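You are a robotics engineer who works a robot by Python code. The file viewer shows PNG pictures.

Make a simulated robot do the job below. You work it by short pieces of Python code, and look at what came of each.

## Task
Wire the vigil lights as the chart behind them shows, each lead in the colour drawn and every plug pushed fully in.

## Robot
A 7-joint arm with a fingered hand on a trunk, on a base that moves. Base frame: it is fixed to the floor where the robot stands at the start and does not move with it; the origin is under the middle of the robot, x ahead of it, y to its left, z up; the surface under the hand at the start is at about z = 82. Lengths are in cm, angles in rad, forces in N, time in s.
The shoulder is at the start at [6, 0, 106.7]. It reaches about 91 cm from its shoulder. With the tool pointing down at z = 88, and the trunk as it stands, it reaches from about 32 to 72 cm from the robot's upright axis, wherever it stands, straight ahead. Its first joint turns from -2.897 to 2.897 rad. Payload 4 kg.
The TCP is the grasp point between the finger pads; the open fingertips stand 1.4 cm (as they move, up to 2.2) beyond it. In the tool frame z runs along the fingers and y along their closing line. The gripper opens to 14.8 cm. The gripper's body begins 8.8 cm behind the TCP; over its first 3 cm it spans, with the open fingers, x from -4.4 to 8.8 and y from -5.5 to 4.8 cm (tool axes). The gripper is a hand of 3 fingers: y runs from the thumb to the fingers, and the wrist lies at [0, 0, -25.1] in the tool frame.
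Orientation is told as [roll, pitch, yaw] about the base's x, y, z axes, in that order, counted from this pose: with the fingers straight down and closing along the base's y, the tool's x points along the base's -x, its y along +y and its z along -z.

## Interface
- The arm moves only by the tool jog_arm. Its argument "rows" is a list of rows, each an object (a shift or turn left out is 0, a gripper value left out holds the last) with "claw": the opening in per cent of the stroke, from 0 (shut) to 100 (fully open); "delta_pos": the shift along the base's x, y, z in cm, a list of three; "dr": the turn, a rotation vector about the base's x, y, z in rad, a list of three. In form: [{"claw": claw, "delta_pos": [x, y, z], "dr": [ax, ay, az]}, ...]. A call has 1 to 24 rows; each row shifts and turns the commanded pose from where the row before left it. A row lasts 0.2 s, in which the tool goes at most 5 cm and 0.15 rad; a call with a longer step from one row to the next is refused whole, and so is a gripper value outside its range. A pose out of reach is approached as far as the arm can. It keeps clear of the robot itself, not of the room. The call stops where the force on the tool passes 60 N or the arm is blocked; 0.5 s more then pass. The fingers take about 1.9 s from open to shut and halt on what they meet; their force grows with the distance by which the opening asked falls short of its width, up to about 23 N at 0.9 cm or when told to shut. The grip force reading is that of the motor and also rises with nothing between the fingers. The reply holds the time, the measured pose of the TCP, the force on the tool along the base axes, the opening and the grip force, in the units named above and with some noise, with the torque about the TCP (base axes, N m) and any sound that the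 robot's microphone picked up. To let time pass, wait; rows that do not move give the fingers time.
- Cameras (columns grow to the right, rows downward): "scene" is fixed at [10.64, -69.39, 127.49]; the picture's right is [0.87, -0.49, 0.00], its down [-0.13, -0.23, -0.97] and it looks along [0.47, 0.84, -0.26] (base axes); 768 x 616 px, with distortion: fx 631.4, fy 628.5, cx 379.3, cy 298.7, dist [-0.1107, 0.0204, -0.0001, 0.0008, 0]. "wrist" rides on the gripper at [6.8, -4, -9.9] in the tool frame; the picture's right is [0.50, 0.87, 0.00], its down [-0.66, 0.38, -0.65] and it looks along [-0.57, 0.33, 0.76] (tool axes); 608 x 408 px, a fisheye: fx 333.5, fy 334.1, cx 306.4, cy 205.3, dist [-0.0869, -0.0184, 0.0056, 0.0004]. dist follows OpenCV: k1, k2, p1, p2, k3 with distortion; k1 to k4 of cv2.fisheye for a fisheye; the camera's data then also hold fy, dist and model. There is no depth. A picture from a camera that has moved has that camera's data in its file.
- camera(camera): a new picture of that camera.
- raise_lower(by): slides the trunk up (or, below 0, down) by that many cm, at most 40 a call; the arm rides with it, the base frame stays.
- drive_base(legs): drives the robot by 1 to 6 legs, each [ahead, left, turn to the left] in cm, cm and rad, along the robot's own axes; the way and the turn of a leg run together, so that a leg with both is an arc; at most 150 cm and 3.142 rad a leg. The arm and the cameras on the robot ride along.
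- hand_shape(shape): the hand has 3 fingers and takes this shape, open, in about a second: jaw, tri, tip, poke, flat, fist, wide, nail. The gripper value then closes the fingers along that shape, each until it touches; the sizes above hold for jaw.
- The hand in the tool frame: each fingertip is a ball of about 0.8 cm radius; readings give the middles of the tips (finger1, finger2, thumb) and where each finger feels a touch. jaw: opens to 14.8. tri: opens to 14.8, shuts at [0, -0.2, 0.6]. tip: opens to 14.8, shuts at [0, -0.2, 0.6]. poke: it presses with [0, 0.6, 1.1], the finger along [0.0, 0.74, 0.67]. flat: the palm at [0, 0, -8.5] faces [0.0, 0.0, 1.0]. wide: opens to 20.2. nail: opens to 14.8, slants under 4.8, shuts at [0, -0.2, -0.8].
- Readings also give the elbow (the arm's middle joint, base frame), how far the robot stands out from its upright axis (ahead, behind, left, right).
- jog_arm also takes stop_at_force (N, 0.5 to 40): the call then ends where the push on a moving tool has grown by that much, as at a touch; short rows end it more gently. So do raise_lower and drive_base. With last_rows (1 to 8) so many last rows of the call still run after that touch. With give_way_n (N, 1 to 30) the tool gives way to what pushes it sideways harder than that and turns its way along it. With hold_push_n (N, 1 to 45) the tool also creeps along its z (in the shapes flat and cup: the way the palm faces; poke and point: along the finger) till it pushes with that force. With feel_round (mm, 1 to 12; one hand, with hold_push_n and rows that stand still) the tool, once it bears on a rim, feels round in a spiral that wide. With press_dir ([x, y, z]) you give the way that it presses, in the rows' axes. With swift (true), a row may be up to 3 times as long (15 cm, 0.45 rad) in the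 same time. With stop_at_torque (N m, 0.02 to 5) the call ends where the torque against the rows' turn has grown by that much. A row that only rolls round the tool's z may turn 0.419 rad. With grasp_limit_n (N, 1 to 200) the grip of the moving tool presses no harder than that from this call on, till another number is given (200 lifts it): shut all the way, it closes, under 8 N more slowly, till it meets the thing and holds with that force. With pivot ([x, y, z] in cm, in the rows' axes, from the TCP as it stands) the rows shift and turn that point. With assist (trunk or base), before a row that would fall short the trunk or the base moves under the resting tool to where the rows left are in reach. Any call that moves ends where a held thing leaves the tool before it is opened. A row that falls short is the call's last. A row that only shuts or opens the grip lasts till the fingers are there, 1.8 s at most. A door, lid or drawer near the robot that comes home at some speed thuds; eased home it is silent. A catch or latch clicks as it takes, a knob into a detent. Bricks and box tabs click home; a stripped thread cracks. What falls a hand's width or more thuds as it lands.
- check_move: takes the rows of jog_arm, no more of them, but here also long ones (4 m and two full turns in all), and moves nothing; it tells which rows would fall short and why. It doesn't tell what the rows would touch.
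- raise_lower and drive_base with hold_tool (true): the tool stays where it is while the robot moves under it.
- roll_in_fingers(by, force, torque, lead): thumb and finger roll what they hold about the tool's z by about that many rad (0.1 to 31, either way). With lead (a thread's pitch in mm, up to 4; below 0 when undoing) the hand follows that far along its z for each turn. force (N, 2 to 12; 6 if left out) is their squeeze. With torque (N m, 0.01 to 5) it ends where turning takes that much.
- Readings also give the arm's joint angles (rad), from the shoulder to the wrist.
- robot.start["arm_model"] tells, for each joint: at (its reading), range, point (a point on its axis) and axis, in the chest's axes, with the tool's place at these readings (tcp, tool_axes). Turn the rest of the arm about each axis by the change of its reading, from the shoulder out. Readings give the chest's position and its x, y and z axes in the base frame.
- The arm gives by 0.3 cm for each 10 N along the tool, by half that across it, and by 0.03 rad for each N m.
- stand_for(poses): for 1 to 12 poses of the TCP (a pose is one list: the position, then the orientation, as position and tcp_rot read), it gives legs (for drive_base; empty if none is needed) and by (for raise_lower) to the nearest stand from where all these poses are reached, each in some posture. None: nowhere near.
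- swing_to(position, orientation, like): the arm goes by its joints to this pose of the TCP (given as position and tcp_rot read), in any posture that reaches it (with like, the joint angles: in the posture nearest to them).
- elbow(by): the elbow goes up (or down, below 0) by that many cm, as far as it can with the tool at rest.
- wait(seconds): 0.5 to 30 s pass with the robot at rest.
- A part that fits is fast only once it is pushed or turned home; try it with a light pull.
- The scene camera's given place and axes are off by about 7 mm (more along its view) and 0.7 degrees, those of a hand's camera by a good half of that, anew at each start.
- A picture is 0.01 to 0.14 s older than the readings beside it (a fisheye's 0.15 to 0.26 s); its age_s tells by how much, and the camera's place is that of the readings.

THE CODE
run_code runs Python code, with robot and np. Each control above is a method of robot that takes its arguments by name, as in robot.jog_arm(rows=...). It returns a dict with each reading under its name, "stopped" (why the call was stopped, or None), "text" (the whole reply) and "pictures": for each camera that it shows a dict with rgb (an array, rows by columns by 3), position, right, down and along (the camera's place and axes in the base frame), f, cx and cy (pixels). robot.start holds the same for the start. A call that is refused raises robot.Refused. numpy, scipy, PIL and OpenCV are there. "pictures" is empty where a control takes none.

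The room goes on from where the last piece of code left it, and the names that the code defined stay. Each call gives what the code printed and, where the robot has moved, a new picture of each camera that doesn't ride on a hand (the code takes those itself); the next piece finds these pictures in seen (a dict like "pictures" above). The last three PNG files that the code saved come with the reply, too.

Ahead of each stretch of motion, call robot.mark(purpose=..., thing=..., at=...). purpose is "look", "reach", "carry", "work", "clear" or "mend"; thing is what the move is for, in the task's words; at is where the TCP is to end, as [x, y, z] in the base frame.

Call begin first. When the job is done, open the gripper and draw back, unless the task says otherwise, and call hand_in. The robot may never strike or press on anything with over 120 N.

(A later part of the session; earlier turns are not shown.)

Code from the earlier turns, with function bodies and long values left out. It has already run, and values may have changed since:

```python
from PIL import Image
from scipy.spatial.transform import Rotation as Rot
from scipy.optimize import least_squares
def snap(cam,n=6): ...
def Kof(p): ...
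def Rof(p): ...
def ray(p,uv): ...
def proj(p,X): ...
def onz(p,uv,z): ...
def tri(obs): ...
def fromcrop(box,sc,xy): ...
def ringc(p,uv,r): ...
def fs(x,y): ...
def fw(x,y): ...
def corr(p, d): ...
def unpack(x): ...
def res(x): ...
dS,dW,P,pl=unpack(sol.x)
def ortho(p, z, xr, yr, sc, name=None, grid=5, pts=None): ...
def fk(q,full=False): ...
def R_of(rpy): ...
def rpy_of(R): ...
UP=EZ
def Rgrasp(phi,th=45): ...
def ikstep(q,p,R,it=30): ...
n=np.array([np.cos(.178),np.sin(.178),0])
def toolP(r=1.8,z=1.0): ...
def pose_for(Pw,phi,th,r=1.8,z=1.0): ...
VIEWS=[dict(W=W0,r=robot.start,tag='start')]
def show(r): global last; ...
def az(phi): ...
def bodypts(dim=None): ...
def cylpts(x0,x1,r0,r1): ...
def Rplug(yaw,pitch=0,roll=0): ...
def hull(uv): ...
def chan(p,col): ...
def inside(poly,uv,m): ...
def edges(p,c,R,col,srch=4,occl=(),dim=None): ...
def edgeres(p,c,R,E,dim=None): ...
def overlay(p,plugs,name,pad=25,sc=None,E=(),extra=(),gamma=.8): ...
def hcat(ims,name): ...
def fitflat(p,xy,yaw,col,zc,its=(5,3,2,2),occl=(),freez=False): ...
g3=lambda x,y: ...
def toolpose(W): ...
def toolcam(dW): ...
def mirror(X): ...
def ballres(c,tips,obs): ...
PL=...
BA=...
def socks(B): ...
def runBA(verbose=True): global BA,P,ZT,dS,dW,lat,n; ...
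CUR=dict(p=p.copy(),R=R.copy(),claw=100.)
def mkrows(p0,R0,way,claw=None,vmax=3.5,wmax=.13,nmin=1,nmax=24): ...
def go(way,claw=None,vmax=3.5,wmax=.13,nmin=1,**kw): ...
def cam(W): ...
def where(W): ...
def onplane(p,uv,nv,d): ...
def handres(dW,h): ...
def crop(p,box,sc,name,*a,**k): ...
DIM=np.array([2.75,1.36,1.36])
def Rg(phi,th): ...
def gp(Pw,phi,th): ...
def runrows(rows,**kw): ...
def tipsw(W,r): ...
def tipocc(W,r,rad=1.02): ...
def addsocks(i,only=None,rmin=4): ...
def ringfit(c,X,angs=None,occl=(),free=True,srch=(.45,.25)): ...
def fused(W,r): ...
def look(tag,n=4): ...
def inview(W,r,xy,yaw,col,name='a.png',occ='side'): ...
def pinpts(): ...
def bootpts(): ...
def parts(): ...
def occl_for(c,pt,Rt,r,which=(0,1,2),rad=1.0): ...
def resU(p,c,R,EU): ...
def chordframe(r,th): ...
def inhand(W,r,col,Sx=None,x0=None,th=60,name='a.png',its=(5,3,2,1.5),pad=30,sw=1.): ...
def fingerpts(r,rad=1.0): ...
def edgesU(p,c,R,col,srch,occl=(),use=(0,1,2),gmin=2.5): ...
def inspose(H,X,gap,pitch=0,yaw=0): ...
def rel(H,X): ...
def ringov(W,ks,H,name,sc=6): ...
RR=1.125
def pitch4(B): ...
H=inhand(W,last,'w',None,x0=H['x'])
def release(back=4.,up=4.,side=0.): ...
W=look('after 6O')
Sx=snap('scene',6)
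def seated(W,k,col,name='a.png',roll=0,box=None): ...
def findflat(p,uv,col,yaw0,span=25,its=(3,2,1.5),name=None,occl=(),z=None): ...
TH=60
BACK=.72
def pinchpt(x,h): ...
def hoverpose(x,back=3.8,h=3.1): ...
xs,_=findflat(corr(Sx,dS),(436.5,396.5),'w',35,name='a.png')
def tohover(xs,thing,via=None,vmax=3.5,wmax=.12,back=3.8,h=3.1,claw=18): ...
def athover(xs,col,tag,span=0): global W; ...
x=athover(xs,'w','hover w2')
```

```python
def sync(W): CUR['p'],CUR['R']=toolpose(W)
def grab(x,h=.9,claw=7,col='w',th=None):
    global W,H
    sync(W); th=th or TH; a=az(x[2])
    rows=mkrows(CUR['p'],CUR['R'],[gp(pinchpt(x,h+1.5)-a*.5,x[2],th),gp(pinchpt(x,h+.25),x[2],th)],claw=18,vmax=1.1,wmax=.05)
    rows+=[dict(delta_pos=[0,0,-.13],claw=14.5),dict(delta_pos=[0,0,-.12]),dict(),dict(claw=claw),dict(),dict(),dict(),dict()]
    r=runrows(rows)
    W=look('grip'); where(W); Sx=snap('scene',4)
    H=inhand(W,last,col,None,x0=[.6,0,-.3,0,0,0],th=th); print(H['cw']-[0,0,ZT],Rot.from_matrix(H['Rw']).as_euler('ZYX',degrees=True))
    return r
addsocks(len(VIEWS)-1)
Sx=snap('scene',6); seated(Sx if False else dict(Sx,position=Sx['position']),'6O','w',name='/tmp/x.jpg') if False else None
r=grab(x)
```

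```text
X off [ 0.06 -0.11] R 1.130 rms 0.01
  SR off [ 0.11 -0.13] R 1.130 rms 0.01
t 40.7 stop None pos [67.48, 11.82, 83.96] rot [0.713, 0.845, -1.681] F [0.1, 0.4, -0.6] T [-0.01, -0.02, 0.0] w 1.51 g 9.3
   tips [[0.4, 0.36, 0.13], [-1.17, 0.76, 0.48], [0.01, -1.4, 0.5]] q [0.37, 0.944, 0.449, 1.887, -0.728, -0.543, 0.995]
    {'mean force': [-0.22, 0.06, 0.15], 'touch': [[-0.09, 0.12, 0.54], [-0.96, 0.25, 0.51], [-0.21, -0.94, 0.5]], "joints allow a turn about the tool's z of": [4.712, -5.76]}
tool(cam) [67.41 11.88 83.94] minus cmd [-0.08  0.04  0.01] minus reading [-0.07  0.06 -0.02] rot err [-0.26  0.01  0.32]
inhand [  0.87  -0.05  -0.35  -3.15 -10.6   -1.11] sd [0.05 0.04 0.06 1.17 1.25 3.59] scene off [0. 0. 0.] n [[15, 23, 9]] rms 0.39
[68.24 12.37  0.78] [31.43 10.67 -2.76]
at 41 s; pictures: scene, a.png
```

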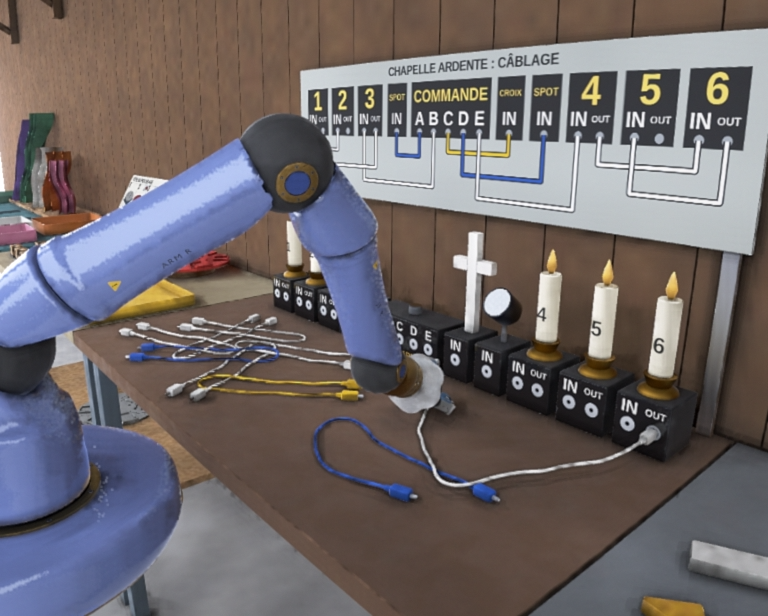

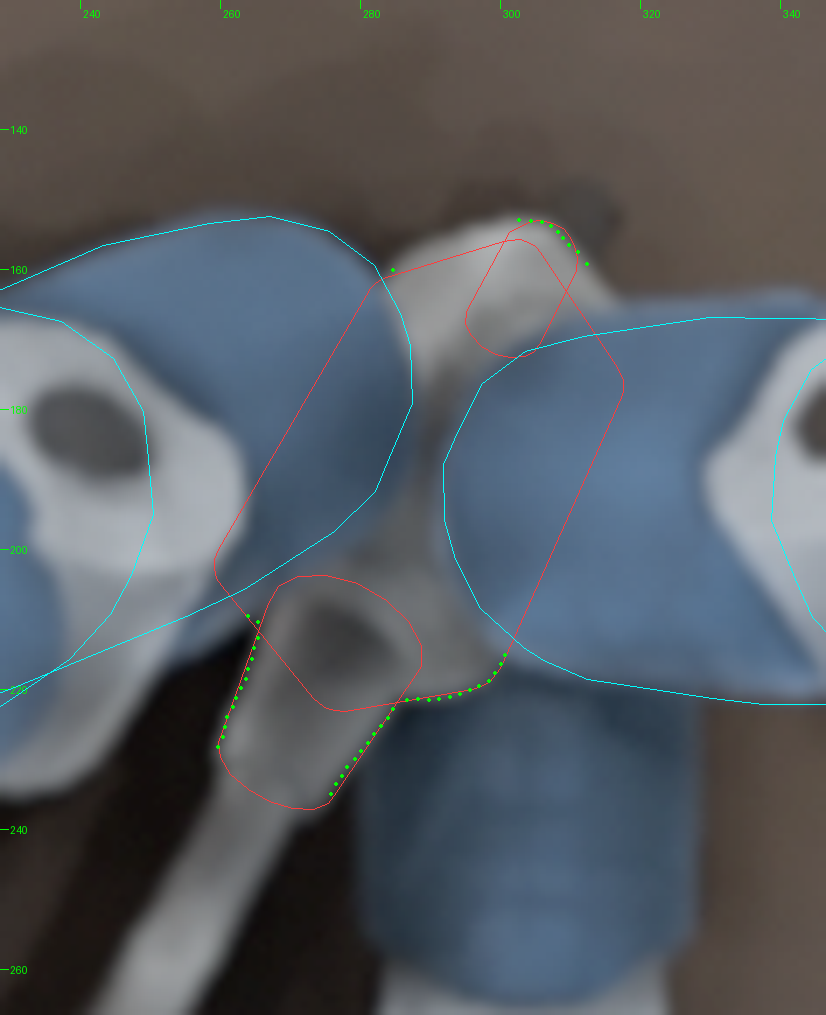

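```python
def inhand(W,r,col,Sx=None,x0=None,th=60,name='a.png',its=(6,4,2.5,1.5),pad=30,sw=1.,pin=True,multi=True):
    pt,Rt=toolpose(W); m,Rc=chordframe(r,th); x00=np.array([.7,0,-.3,0,0,0.]) if x0 is None else np.array(x0,float)
    def pose(x): return pt+Rt@(m+Rc@x[:3]),Rt@Rc@Rplug(*x[3:6])
    cams=[(cam(W),occl_for(cam(W),pt,Rt,r,(0,2),1.03),1.)]
    if Sx is not None: cs=corr(Sx,dS); cams.append((cs,occl_for(cs,pt,Rt,r,(0,1,2)),.45))
    best=None
    for dx in ([0,.3,-.3] if multi else [0]):
        x=x00+np.array([dx,0,0,0,0,0])
        for it,s in enumerate(its):
            use=(0,1,2) if (pin and it>=2) else (0,1)
            EU=[edgesU(c,*pose(x),col,max(1.,s*k),oc,use=use) for c,oc,k in cams]
            def f(y):
                cc,RR_=pose(y); o=[resU(cams[0][0],cc,RR_,EU[0])/2.]
                if Sx is not None: o.append(resU(cams[1][0],cc+y[6:9],RR_,EU[1])/.8*sw)
                Rl=Rplug(*y[3:6])
                o.append([(-y[:3]@Rl[:,1])/.04,(y[0]-.7)/.4,(y[2]+.3)/.15,(y[3]-1)/2.,y[4]/8,y[5]/3,*(y[6:9]/.06)]); return np.concatenate(o)
            so=least_squares(f,np.r_[x[:6],0,0,0],loss='soft_l1',f_scale=.6); x=so.x[:6]
        sc=np.sum(np.exp(-(so.fun[:-9]/.5)**2))-.3*np.sum(so.fun[-9:]**2)
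        if best is None or sc>best[0]: best=(sc,x,EU,so)
    sc,x,EU,so=best; c,R=pose(x); sd=np.sqrt(np.diag(np.linalg.inv(so.jac.T@so.jac)))
    ims=[overlay(cc,[(c+(so.x[6:9] if j else 0),R)],None,pad=pad if j==0 else 12,sc=6 if j==0 else 12,E=[(Q,N) for _,Q,N in EU[j]],gamma=.7) for j,(cc,oc,_) in enumerate(cams)]
    if name: hcat(ims,name)
    print('inhand',x,'sd',sd[:6],'n',[[len(e[1]) for e in u] for u in EU],'score %.0f rms %.2f'%(sc,np.sqrt(np.mean(so.fun**2))))
    return dict(x=x,c=Rt.T@(c-pt),R=Rt.T@R,cw=c,Rw=R,im=ims[0])
H=inhand(W,last,'w'); print(H['cw']-[0,0,ZT],Rot.from_matrix(H['Rw']).as_euler('ZYX',degrees=True))
runBA()
H=inhand(W,last,'w'); print(H['cw']-[0,0,ZT],Rot.from_matrix(H['Rw']).as_euler('ZYX',degrees=True))
```

```text
inhand [ 0.92 -0.01 -0.23  0.94 -2.86 -5.51] sd [0.05 0.05 0.07 1.34 1.92 3.28] n [[32, 28, 2]] score 51 rms 0.31
[68.26 12.44  0.9 ] [35.74  3.05 -7.12]
{'sS': 0.2, 's0': 0.22, 's1': 0.71, 's2': 0.23, 's3': 0.77, 's5': 0.24, 's9': 0.28, 's13': 0.63, 'e-1w1': 0.14, 'e0w1': 0.21, 'e-1w2': 0.22, 'e0w2': 0.3, 'e-1b1': 0.18, 'e0b1': 0.22, 'e-1b2': 0.11, 'e0b2': 0.17, 'e-1y1': 0.25, 'e0y1': 0.27, 'e-1y2': 0.2, 'e0y2': 0.13, 'e-1w3': 0.12, 'e0w3': 0.28, 'e-1w4': 0.11, 'e0w4': 0.26, 'e1w1': 0.29, 'e1w2': 0.17, 'e1b2': 0.21, 'e1y1': 0.4, 'e2w1': 0.24, 'e2w2': 0.22, 'e2b2': 0.21, 'e2b1': 0.28, 'e3w2': 0.32, 'e5w2': 0.24, 'e5b1': 0.23, 'e4w2': 0.22, 'hand': 0.63, 'pr': 1.13, 'dv': 1.07, 'pitch4': 0.23}
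dS [-0.47 -0.3   1.46] [-0.62  0.56 -0.03] dW [ 0.21 -0.44 -0.13] [ 0.27  0.45 -0.25] sd [0.02 0.04 0.05] [0.06 0.06 0.05]
line [79.95  0.19 85.86] 10.688871914408498 [0.04 0.   0.05] zt 81.98765704418669 [0.04] dim [2.73 1.35 1.34] h [ 1.01 -7.65 -1.84  1.05  0.84  0.84]
gaps [4.05 5.98 3.96 5.98 3.98 7.   6.97 4.01 3.98 4.   4.   7.   7.44 6.73 3.99 5.99 4.01 5.99 4.  ]
inhand [ 0.9  -0.01 -0.22  1.01 -3.08 -6.45] sd [0.05 0.05 0.07 1.39 1.9  3.5 ] n [[31, 26, 3]] score 49 rms 0.35
[68.24 12.42  0.91] [35.8   3.27 -8.06]
at 41 s; pictures: a.png
```

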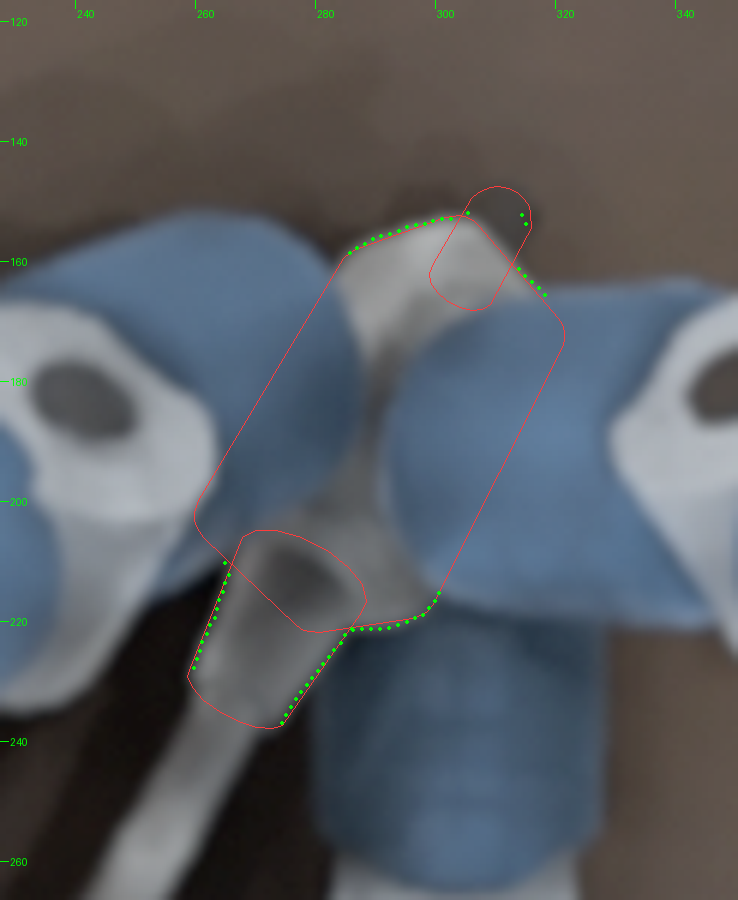

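```python
def carry(k,thing,via=None,lift=4.,vmax=3.,wmax=.11,gap=1.1,upB=2.,gapB=4.):
    H['roll']=0.
    pA,RA=inspose(H,P[k],gap); pB,_=inspose(H,P[k]+UP*upB,gapB)
    robot.mark(purpose='carry',thing=thing,at=(pA+n*(gap+.95)).tolist())
    p0=CUR['p']+UP*1.3
    rows=[dict(delta_pos=[0,0,.4]),dict(delta_pos=[0,0,.9])]
    way=[(CUR['p']+UP*lift,CUR['R'])]+(via or [])+[(pB,RA),(pA,RA)]
    rows+=mkrows(p0,CUR['R'],way,vmax=vmax,wmax=wmax)
    for i in range(0,len(rows),24):
        r=runrows(rows[i:i+24])
        if r['stopped']: break
    return r
def atsock(k,col,pin=True):
    global W,H,XS
    W=look('pre '+k); where(W); c=cam(W)
    H=inhand(W,last,col,x0=H['x'],name=None,pin=pin,th=TH)
    oc=occl_for(c,*toolpose(W),last)+[hull(proj(c,B@H['Rw'].T+H['cw'])) for B in parts()]
    q=ringfit(c,P[k],occl=oc); XS=q[0]; print('ring off',(XS-P[k])@np.c_[lat,UP],'R %.3f rms %.3f'%q[1:3])
    VIEWS[-1]['sock']={k:proj(c,XS)[0]}
    d=rel(H,XS); hcat([H['im'],ringov(W,[XS],H,None,sc=5)],'a.png'); return d
r=carry('5I','white plug to 5 IN')
d=atsock('5I','w')
```

```text
t 43.6 stop None pos [76.43, -6.23, 86.78] rot [0.614, 0.987, -2.205] F [0.0, 0.0, 0.5] T [-0.01, 0.02, 0.03] w 1.51 g 12.1
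   tips [[0.23, 0.1, 0.05], [-1.27, 0.75, 0.58], [0.01, -1.4, 0.5]] q [0.546, 1.007, 0.443, 1.625, -0.648, -0.443, 1.215]
    {'touch': [[0.0, -0.25, 0.57], [-0.98, 0.18, 0.51], [-0.34, -0.98, 0.46]], "joints allow a turn about the tool's z of": [4.538, -6.109]}
tool(cam) [76.41 -6.24 86.79] minus cmd [-0.18  0.01 -0.05] minus reading [-0.02 -0.01  0.01] rot err [ 0.08  0.11 -0.05]
inhand [ 0.85 -0.04 -0.35 -1.22 -1.56 -2.98] sd [0.05 0.04 0.06 1.22 1.49 3.52] n [[24, 25, 15]] score 49 rms 0.33
ring off [0.04 0.08] R 1.130 rms 0.009
tip rel (in,left,up) [-1.29 -0.05 -0.29] yaw err -1.4 pitch 1.3 roll 6.6
at 44 s; pictures: scene, a.png
```

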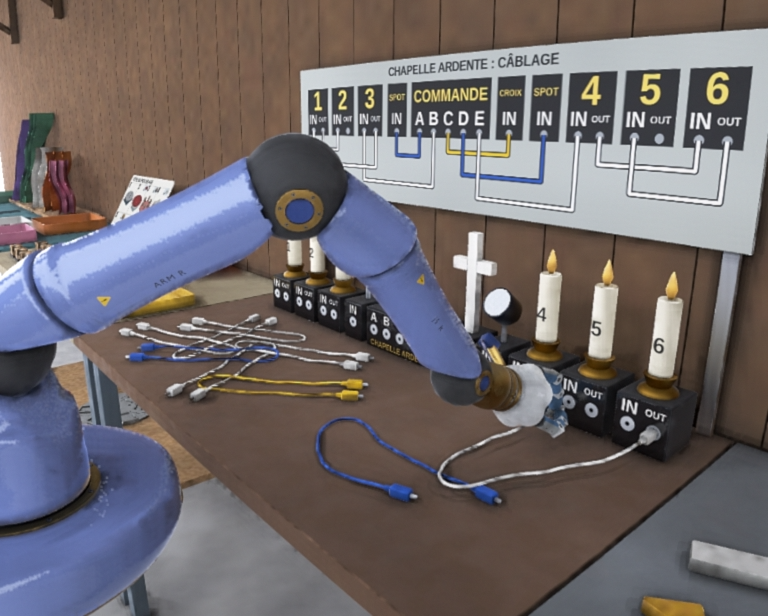

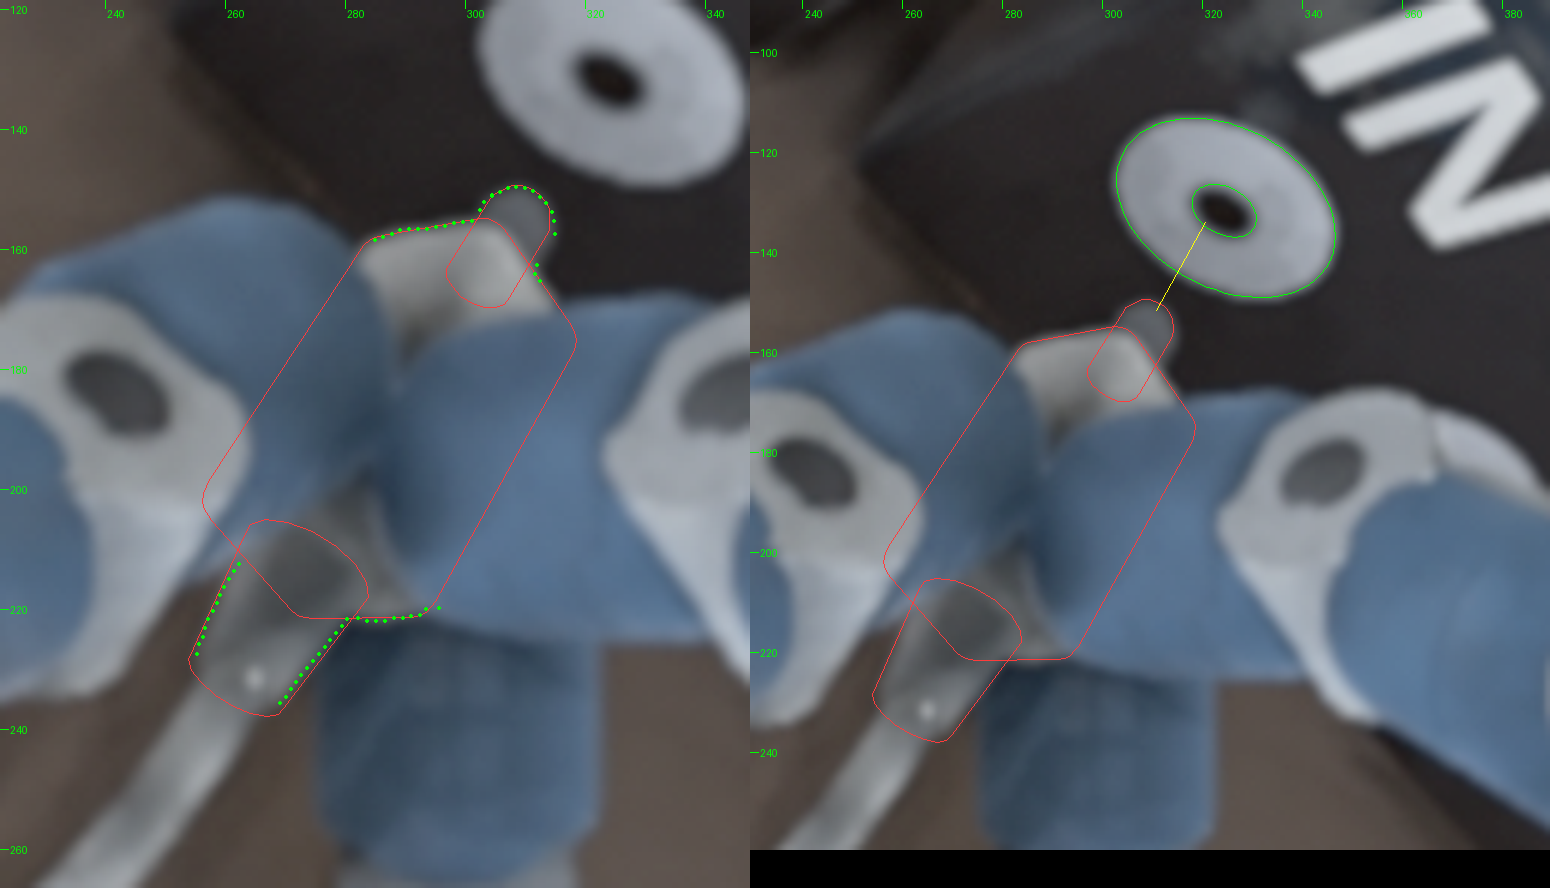

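```python
B3=lambda: np.c_[n,lat,UP]
def F3(r): return np.array(r.get('mean force',r['contact_force']))@B3()
def enter(k,d,thing):
    robot.mark(purpose='work',thing=thing,at=(CUR['p']+n*(-d[0]+.95)).tolist())
    g=-d[0]; c0=-lat*d[1]-UP*d[2]
    rows=[dict(delta_pos=(n*(g-.2)*.4+c0*.8).tolist()),dict(delta_pos=(n*(g-.2)*.4+c0*.2).tolist()),dict(delta_pos=(n*(g-.2)*.2).tolist())]+[dict(delta_pos=(n*.125).tolist()) for _ in range(4)]+[dict(),dict()]
    p0=np.array(last['position'])
    r=runrows(rows,stop_at_force=7); f=F3(r); print('F',f,'travel',(np.array(r['position'])-p0)@B3())
    return (not r['stopped']) and f[0]>-3.5
def seat(tot=1.25):
    rows=[dict(delta_pos=(n*tot/8).tolist()) for _ in range(8)]+[dict(),dict()]
    r=runrows(rows,stop_at_force=20); f=F3(r); print('F',f,'heard',r.get('heard')); return r,f
def pull(f):
    dd=(-f[0]+2.5)/18.5
    r=runrows([dict(delta_pos=(-n*dd*.4).tolist()),dict(delta_pos=(-n*dd*.4).tolist()),dict(delta_pos=(-n*dd*.2).tolist()),dict(),dict()]); f=F3(r); print('pull F',f); return f
ok=enter('5I',np.array([-1.33,0,-.25]),'push white plug into 5 IN')
if ok:
    r,f=seat()
    if r.get('heard'): f=pull(f)
print((np.array(last['position'])-P['5I'])@B3())
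W=look('in 5I'); crop(W,(220,110,390,270),6,'b.png',20,gamma=.7)
```

```text
t 45.6 stop None pos [77.84, -5.97, 87.07] rot [0.61, 0.984, -2.206] F [-3.9, 0.0, 0.6] T [0.01, 0.01, -0.02] w 1.44 g 10.0
   tips [[0.3, 0.1, -0.01], [-1.27, 0.75, 0.58], [0.01, -1.4, 0.5]] q [0.534, 1.03, 0.459, 1.56, -0.661, -0.398, 1.229]
    {'mean force': [-3.29, 0.15, 0.08], 'touch': [[-0.18, -0.32, 0.35], [-1.02, 0.17, 0.52], [-0.35, -1.02, 0.57]], "joints allow a turn about the tool's z of": [4.538, -6.109]}
F [-3.21  0.76  0.08] travel [ 1.43 -0.01  0.29]
t 48.0 stop None pos [78.81, -5.74, 87.23] rot [0.609, 0.982, -2.211] F [-11.9, -1.9, 0.8] T [0.02, 0.05, 0.02] w 1.52 g 13.2
   tips [[0.23, 0.04, -0.1], [-1.22, 0.59, 0.54], [0.01, -1.4, 0.5]] q [0.529, 1.051, 0.473, 1.515, -0.675, -0.365, 1.239]
    {'mean force': [-11.49, -1.33, 1.1], 'touch': [[0.08, -0.44, 0.6], [-1.02, 0.09, 0.63], [-0.2, -0.96, 0.51]], "joints allow a turn about the tool's z of": [4.538, -6.109], 'heard': 'snap'}
F [-11.54   0.82   1.1 ] heard snap
t 49.1 stop None pos [78.62, -5.73, 87.07] rot [0.615, 0.987, -2.204] F [2.1, 0.0, 1.0] T [0.02, -0.02, 0.0] w 1.49 g 11.7
   tips [[0.3, 0.1, 0.01], [-1.28, 0.69, 0.5], [0.01, -1.4, 0.5]] q [0.529, 1.044, 0.466, 1.532, -0.665, -0.384, 1.23]
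    {'mean force': [1.78, 0.04, 0.52], 'touch': [[0.02, -0.4, 0.61], [-0.96, 0.21, 0.53], [-0.3, -0.93, 0.44]], "joints allow a turn about the tool's z of": [4.538, -6.109]}
pull F [ 1.76 -0.29  0.52]
[-2.37  0.04  1.21]
at 49 s; pictures: scene, b.png
```

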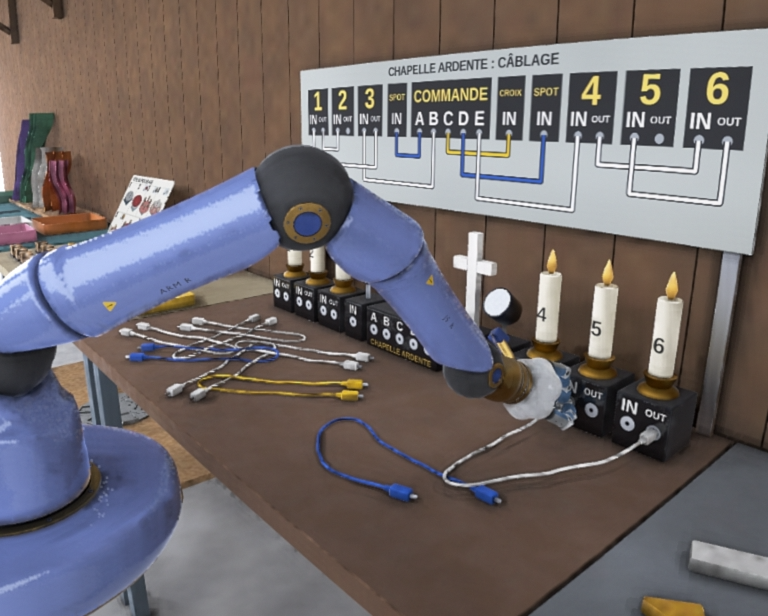

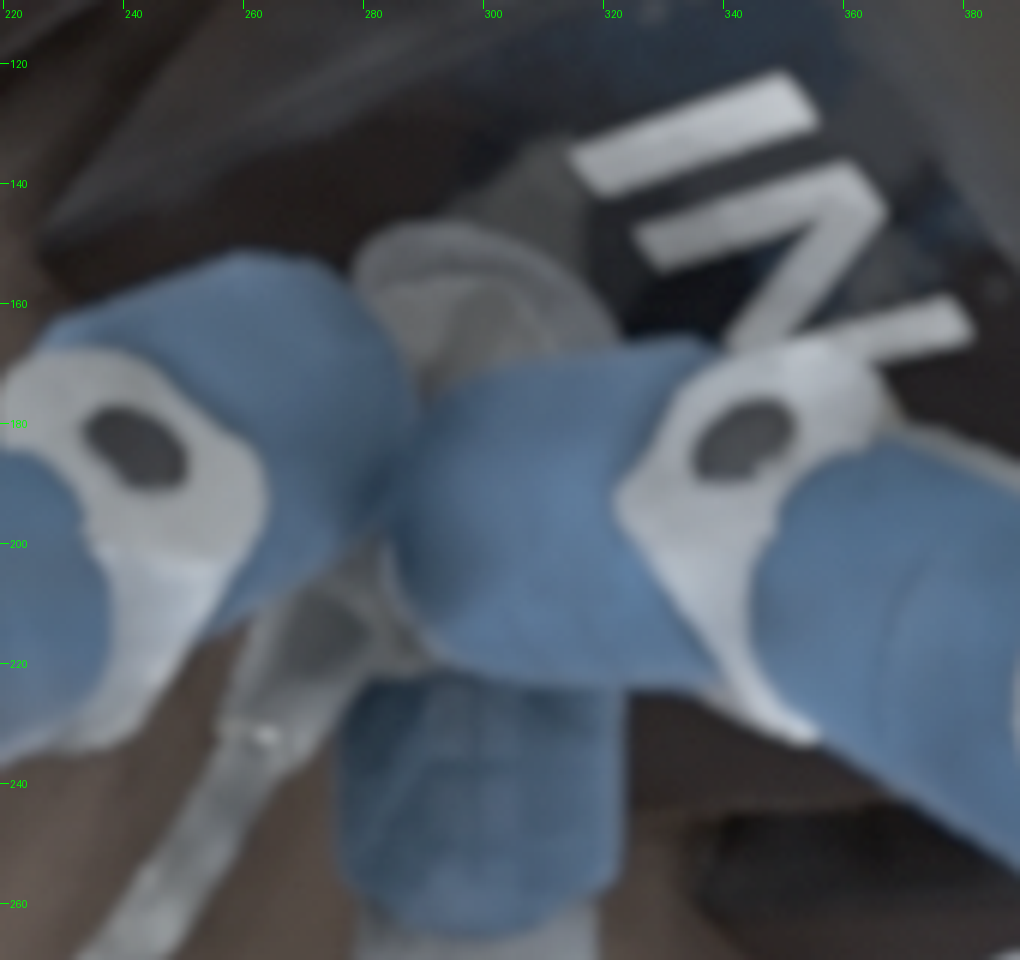

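```python
robot.mark(purpose='clear',thing='white plug in 5 IN',at=(CUR['p']-n*6+UP*5).tolist())
r=release(6.,5.)
W=look('after 5I'); where(W); sync(W); Sx=snap('scene',6)
im=seated(W,'5I','w',name=None); hcat([im,Image.fromarray(W['rgb']).resize((1094,734),Image.BICUBIC)],'a.png')
def insnom(k,gap=0): return gp(P[k]-n*(2.1+gap)+UP*.3,np.degrees(BA['line'][1]),TH)
def reach(poses,base,z=106.8,q=None,hd=0.):
    q=np.array(last['joint angles']) if q is None else q; Rb=Rot.from_euler('z',hd).as_matrix(); o=np.r_[base[:2],z]; pp,RR_=fk(q); out=[]
    for nm,(p,R) in poses:
        p=Rb.T@(p-o);R=Rb.T@R; rv=Rot.from_matrix(R@RR_.T).as_rotvec()
        for t in np.linspace(0,1,15)[1:]: q,e=ikstep(q,pp+(p-pp)*t,Rot.from_rotvec(rv*t).as_matrix()@RR_,40)
        pp,RR_=p,R; print('  %-5s'%nm,q,'ERR %.2f'%e if e>2e-3 else '')
pls=dict(zip(PL,BA['pl'].reshape(-1,3)))
xs,im1=findflat(corr(Sx,dS),proj(corr(Sx,dS),np.r_[pls['w3'][:2],82.67])[0],'w',-57,span=0)
for v in (9,12):
    print(v); reach([('w3h',hoverpose(pls['w3'])),('w3',gp(pinchpt(pls['w3'],.9),pls['w3'][2],TH)),('4O',insnom('4O')),('6I',insnom('6I',-.5)),('y2',hoverpose(pls['y2'])),('C',insnom('C'))],lat*v+n*1)
```

```text
t 51.6 stop None pos [72.51, -7.04, 92.08] rot [0.619, 0.986, -2.197] F [0.6, 0.5, 0.3] T [0.03, -0.01, 0.01] w 2.76 g 0.0
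   tips [[1.79, 1.16, 0.67], [-1.8, 1.13, 0.64], [0.0, -2.1, 0.49]] q [0.632, 0.82, 0.478, 1.81, -0.684, -0.45, 1.272]
    {"joints allow a turn about the tool's z of": [4.538, -6.109]}
tool(cam) [72.52 -6.99 92.09] minus cmd [-0.26 -0.02 -0.  ] minus reading [0.01 0.05 0.01] rot err [0.11 0.04 0.14]
5I gap 0.13 yaw -0.1 pitch -0.5 roll 10.3 ring off [0.06 0.02]
plug [ 62.44  32.49 -53.53] score 49/55 rms 0.21
9
  w3h   [-0.74  1.29  0.2   0.86  1.96 -1.55  0.12] 
  w3    [-0.68  1.3   0.18  0.9   1.93 -1.47  0.14] 
  4O    [ 0.55  1.03  0.46  1.51 -0.69 -0.3   1.12] 
  6I    [ 0.95  1.62  1.42  0.96 -1.13  0.41  0.59] 
  y2    [-0.71  0.84  0.06  1.88  1.6  -1.05  0.56] 
  C     [-0.37  0.9   0.06  1.68  0.44 -0.52  0.73] 
12
  w3h   [-0.69  1.22  0.19  1.01  1.95 -1.48  0.17] 
  w3    [-0.63  1.24  0.17  1.03  1.92 -1.41  0.19] 
  4O    [ 0.65  1.09  0.56  1.44 -0.83 -0.23  1.16] 
  6I    [ 0.9   1.68  1.54  0.78 -1.07  0.51  0.39] 
  y2    [-0.66  0.81  0.04  1.94  1.53 -1.02  0.6 ] 
  C     [-0.29  0.89  0.08  1.7   0.34 -0.52  0.78]
at 52 s; pictures: scene, a.png
```

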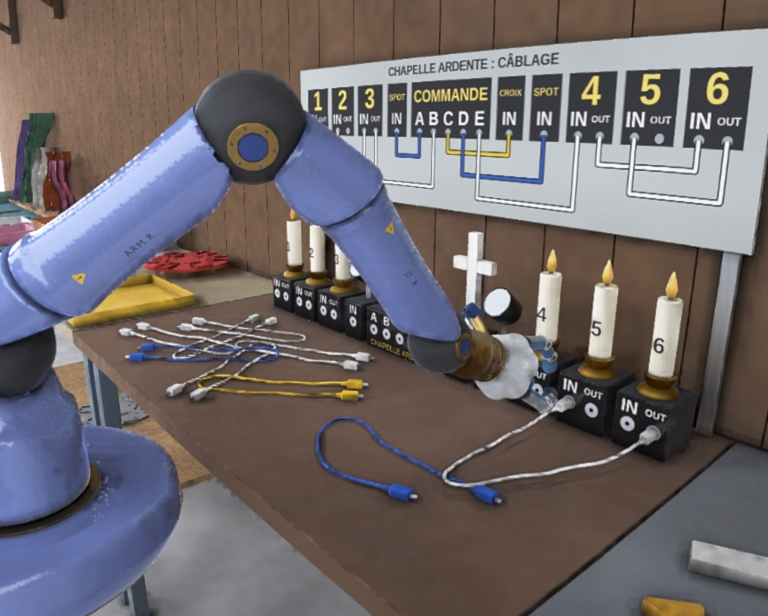

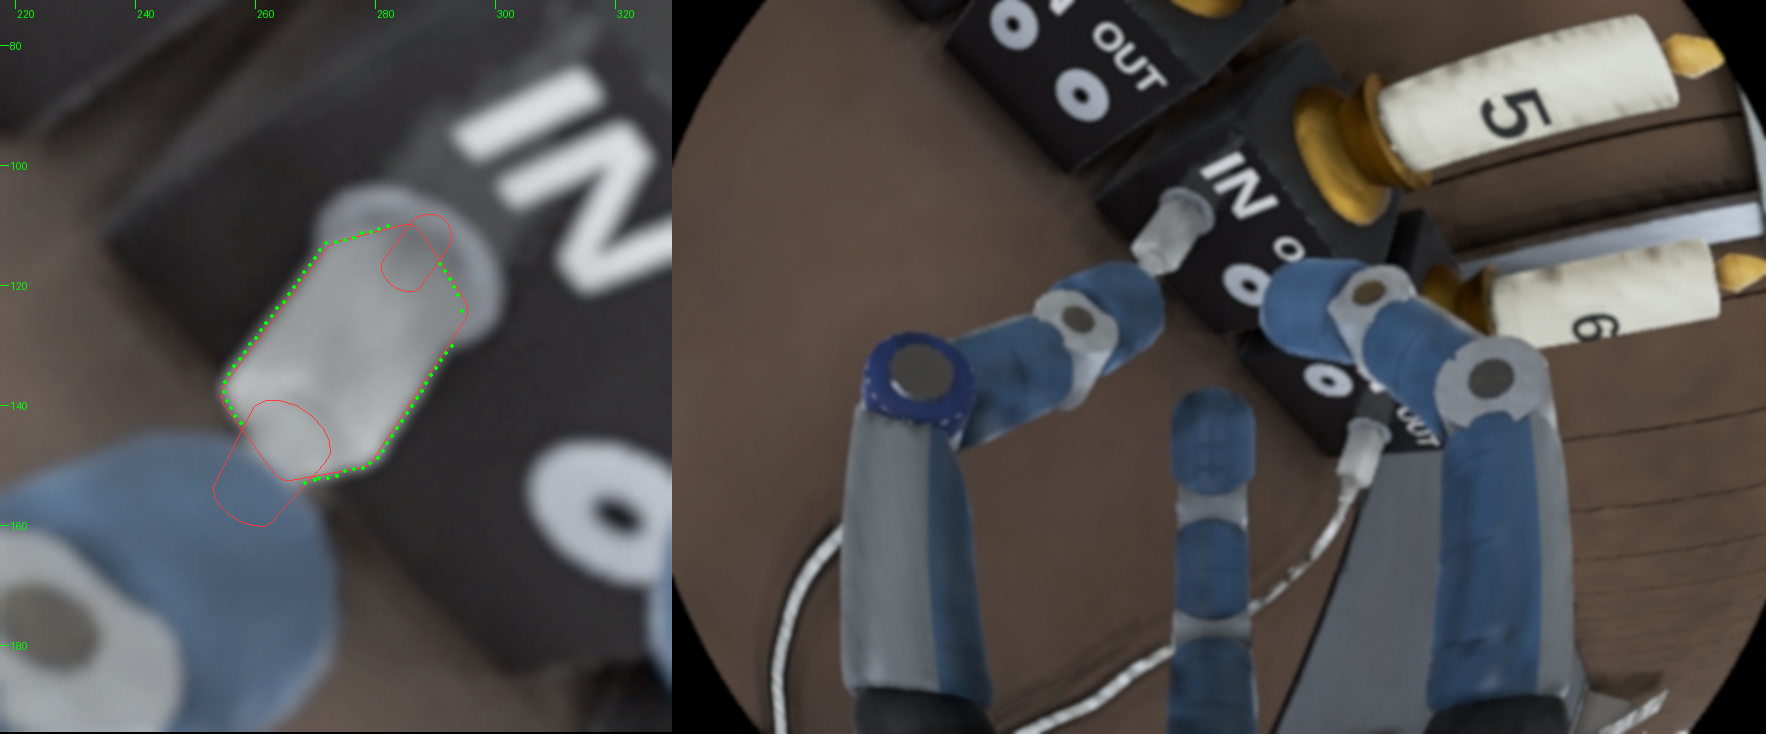

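```python
def gapfit(V,k,col,nb=None,roll=0):
    W=V['W'];c=cam(W); oc=occl_for(c,*toolpose(W),V['r'],(0,2),1.03); Rn=Rplug(np.degrees(BA['line'][1]))
    ocp=[hull(proj(c,B@Rn.T*1.12+P[k]-n*(DIM[0]/2+.1))) for B in parts()[:2]]
    q=ringfit(c,P[k],occl=oc+ocp,free=False,srch=(.3,.15,.1)); X=q[0]
    if nb: q2=ringfit(c,P[nb],occl=oc,free=False); print('  nb off',(q2[0]-P[nb])@np.c_[lat,UP])
    def pose(y): 
        R=Rplug(np.degrees(BA['line'][1])+y[1],y[2],y[3]); return X-n*y[0]-R[:,0]*DIM[0]/2,R
    y=np.array([.05,0,0,roll])
    for s in (4,2.5,1.5):
        EU=edgesU(c,*pose(y),col,s,oc,use=(0,1))
        so=least_squares(lambda y:np.r_[resU(c,*pose(y),EU)/1.5,y[1]/1,y[2]/1,(y[3]-roll)/15],y,loss='soft_l1',f_scale=.6); y=so.x
    print(V['tag'],k,'gap %.2f yaw %.1f pitch %.1f roll %.1f'%tuple(y[:4]),'ring off',(X-P[k])@np.c_[lat,UP],len(q[3]))
    an=np.arange(0,6.4,.1)
    return overlay(c,[pose(y)],None,pad=22,sc=5,E=[(Q,N) for _,Q,N in EU]+[(q[3],None)],extra=[proj(c,X+RR*(np.outer(np.cos(an),lat)+np.outer(np.sin(an),UP)))],gamma=.7)
tags={V['tag']:V for V in VIEWS}
hcat([gapfit(tags['in 6O b'],'6O','w'),gapfit(tags['after 6O'],'6O','w','6I'),gapfit(tags['in 5I'],'5I','w',roll=8)],'a.png')
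hcat([gapfit(tags['after 5I'],'5I','w','4O',8),gapfit(tags['after 5I'],'6O','w','6I',5)],'b.png')
```

```text
in 6O b 6O gap 0.05 yaw 1.4 pitch -0.6 roll -4.4 ring off [0.02 0.11] 15
  nb off [ 0.09 -0.03]
after 6O 6O gap 0.10 yaw -0.4 pitch 0.2 roll 9.4 ring off [ 0.1  -0.02] 33
in 5I 5I gap 0.00 yaw -0.4 pitch 0.1 roll 7.8 ring off [0.06 0.1 ] 23
  nb off [0.06 0.  ]
after 5I 5I gap 0.12 yaw -0.7 pitch 0.0 roll 14.3 ring off [0.06 0.02] 37
  nb off [ 0.04 -0.03]
after 5I 6O gap 0.16 yaw -0.4 pitch 0.3 roll -2.0 ring off [0.14 0.06] 32
at 52 s; pictures: a.png, b.png
```

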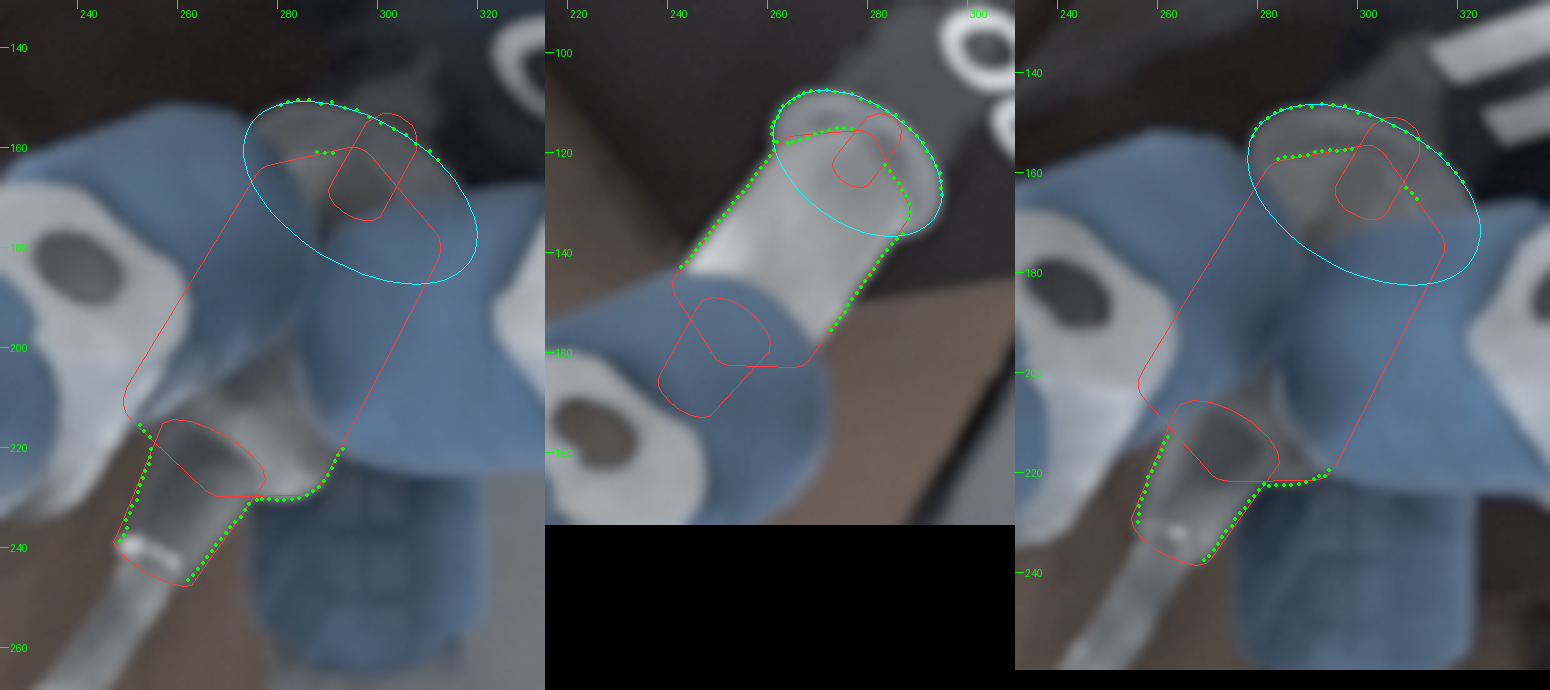

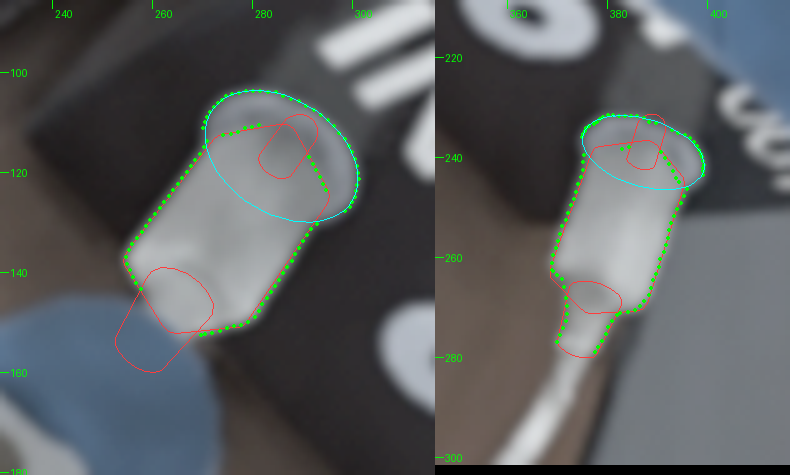

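```python
xs=np.array([62.5,32.5,-56.])
robot.mark(purpose='reach',thing='first plug of the white lead for 4 OUT',at=gp(pinchpt(xs,.9),xs[2],TH)[0].tolist())
r=show(robot.drive_base(legs=[[-0.7,9.0,0.]])); print(r['robot x, y, heading'],r['chest position'],r['chest axes'],r['stands out'])
W=look('drove'); sync(W); where(W)
pH,RH=hoverpose(xs)
rows=mkrows(CUR['p'],CUR['R'],[(pH-az(xs[2])*1.+UP*4.,RH),(pH,RH)],vmax=3.5,wmax=.12); print(len(rows),robot.check_move(rows=rows)['text'])
```

```text
t 53.0 stop None pos [71.82, 2.23, 92.07] rot [0.618, 0.986, -2.196] F [0.3, 1.0, 1.0] T [-0.01, 0.0, -0.01] w 2.76 g 0.0
   tips [[1.79, 1.16, 0.67], [-1.8, 1.13, 0.64], [0.0, -2.1, 0.49]] q [0.632, 0.82, 0.478, 1.81, -0.684, -0.45, 1.272]
[-0.62, 9.33, 0.004] [-0.73, 9.03, 106.64] [[1.0, 0.0002, -0.0001], [-0.0002, 1.0, -0.0004], [0.0001, 0.0004, 1.0]] [75.1, 29.3, 34.3, 30.0]
tool(cam) [71.87  2.22 92.04] minus cmd [0. 0. 0.] minus reading [ 0.05 -0.01 -0.03] rot err [0. 0. 0.]
13 every row is in reach
fingertips at the last pose, as now bent (base frame): [[60.7, 35.0, 87.8], [58.3, 35.2, 85.1], [61.3, 37.4, 85.1]]
at 53 s; pictures: scene
```

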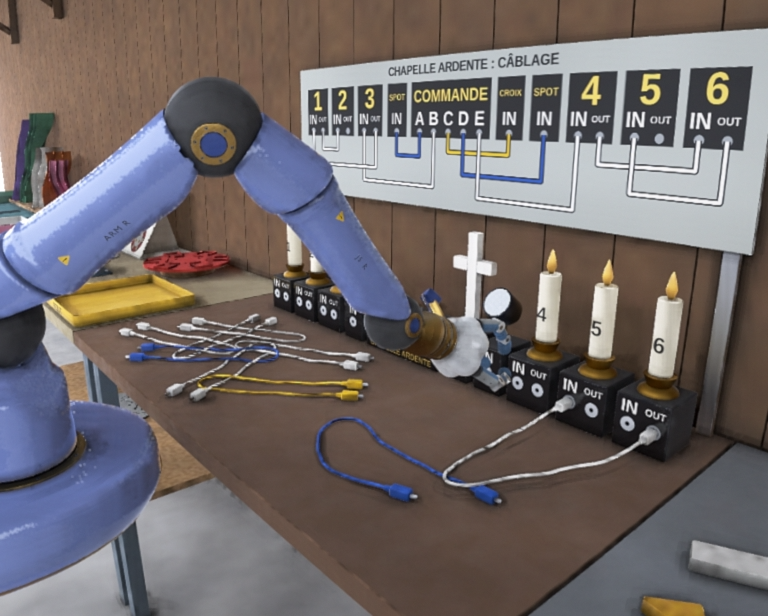

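```python
r=tohover(xs,'first plug of the white lead for 4 OUT')
x=athover(xs,'w','hover w3'); addsocks(len(VIEWS)-1)
```

```text
t 56.2 stop None pos [59.85, 36.14, 86.16] rot [0.712, 0.849, 3.022] F [-0.4, 0.5, 0.2] T [0.02, 0.01, 0.01] w 2.8 g 0.1
   tips [[1.79, 1.16, 0.67], [-1.85, 1.15, 0.66], [0.0, -2.1, 0.49]] q [-0.724, 1.253, 0.211, 0.929, 1.939, -1.525, 0.143]
    {"joints allow a turn about the tool's z of": [2.967, -3.142]}
tool(cam) [59.88 36.17 86.23] minus cmd [-0.03 -0.15  0.1 ] minus reading [0.03 0.03 0.07] rot err [-0.06 -0.04  0.18]
plug [ 62.57  32.65 -57.67] score 29/73 rms 0.77
  5O off [ 0.27 -0.11] R 1.345 rms 0.12
  6I off [-0.    0.58] R 1.016 rms 0.14
  6O off [0.11 0.2 ] R 0.979 rms 0.13
at 56 s; pictures: scene, a.png
```

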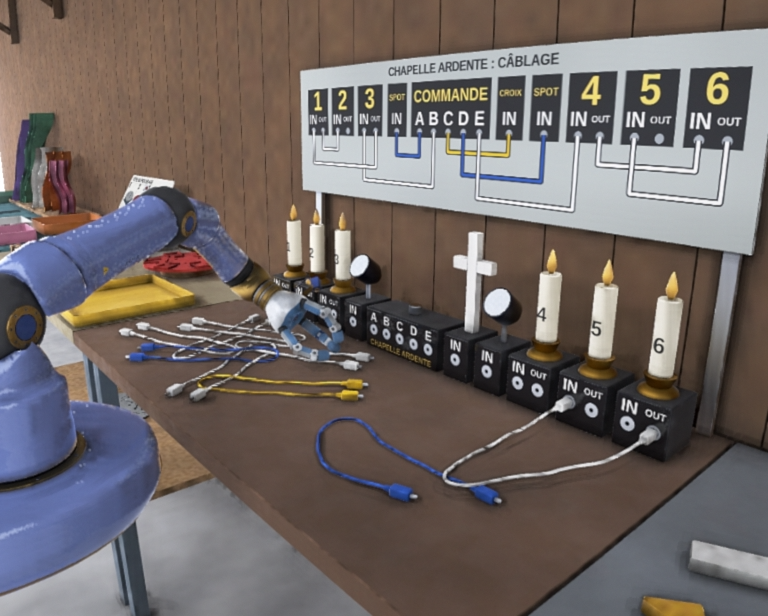

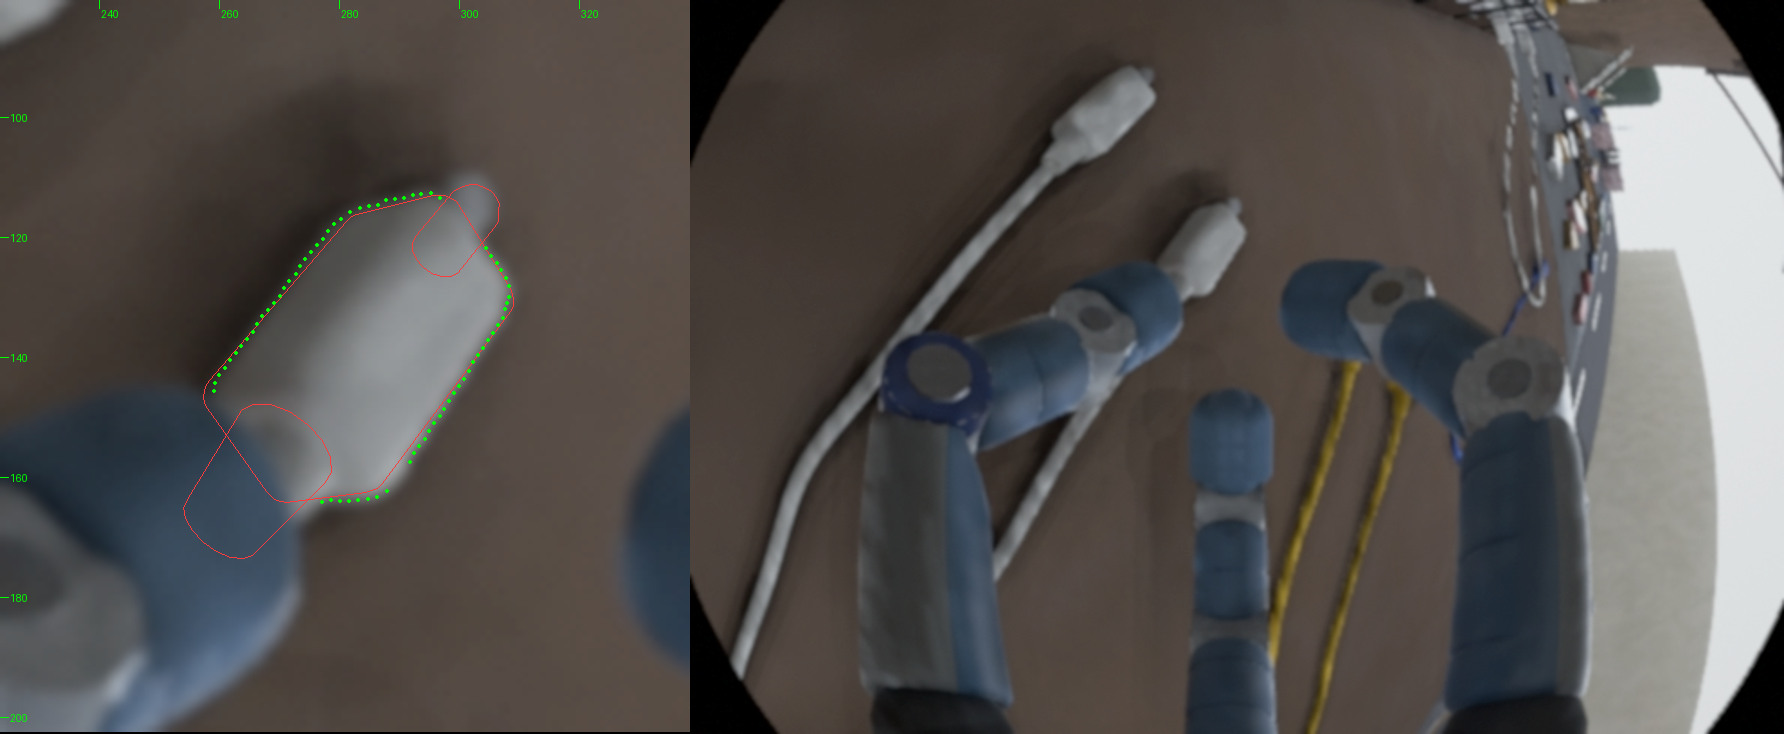

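```python
VIEWS[-1]['sock']=None
BACK=.65
def grab(x,h=.9,claw=7,col='w',th=None):
    global W,H
    sync(W); th=th or TH; a=az(x[2])
    rows=mkrows(CUR['p'],CUR['R'],[gp(pinchpt(x,h+1.5)-a*.5,x[2],th),gp(pinchpt(x,h+.25),x[2],th)],claw=18,vmax=1.1,wmax=.05)
    rows+=[dict(delta_pos=[0,0,-.13],claw=14.5),dict(delta_pos=[0,0,-.12]),dict(),dict(claw=claw),dict(),dict(),dict(),dict()]
    r=runrows(rows)
    W=look('grip'); where(W)
    H=inhand(W,last,col,None,th=th,pin=False); print(H['cw']-[0,0,ZT],Rot.from_matrix(H['Rw']).as_euler('ZYX',degrees=True))
    return r
r=grab(x)
```

```text
t 59.1 stop None pos [62.19, 33.46, 83.93] rot [0.713, 0.849, 2.993] F [-0.3, 0.1, 0.7] T [0.02, -0.02, 0.0] w 1.85 g 16.0
   tips [[0.35, 0.17, -0.09], [-1.01, 0.72, 0.28], [0.06, -1.4, 0.4]] q [-0.675, 1.318, 0.197, 0.866, 1.927, -1.497, 0.129]
    {'mean force': [-0.06, -0.2, 0.48], 'touch': [[-0.25, 0.38, 0.72], [-0.66, 0.32, 0.28], [-0.18, -0.86, 0.42]], "joints allow a turn about the tool's z of": [2.967, -3.142]}
tool(cam) [62.16 33.43 83.95] minus cmd [-0.01  0.16  0.02] minus reading [-0.03 -0.03  0.02] rot err [-0.1  -0.1  -0.01]
inhand [ 0.65  0.   -0.32  1.95 -6.95 -2.92] sd [0.05 0.04 0.07 1.62 2.92 4.24] n [[26, 27]] score 38 rms 0.34
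[62.53 32.89  0.98] [-57.15   6.87  -7.16]
at 59 s; pictures: scene, a.png
```

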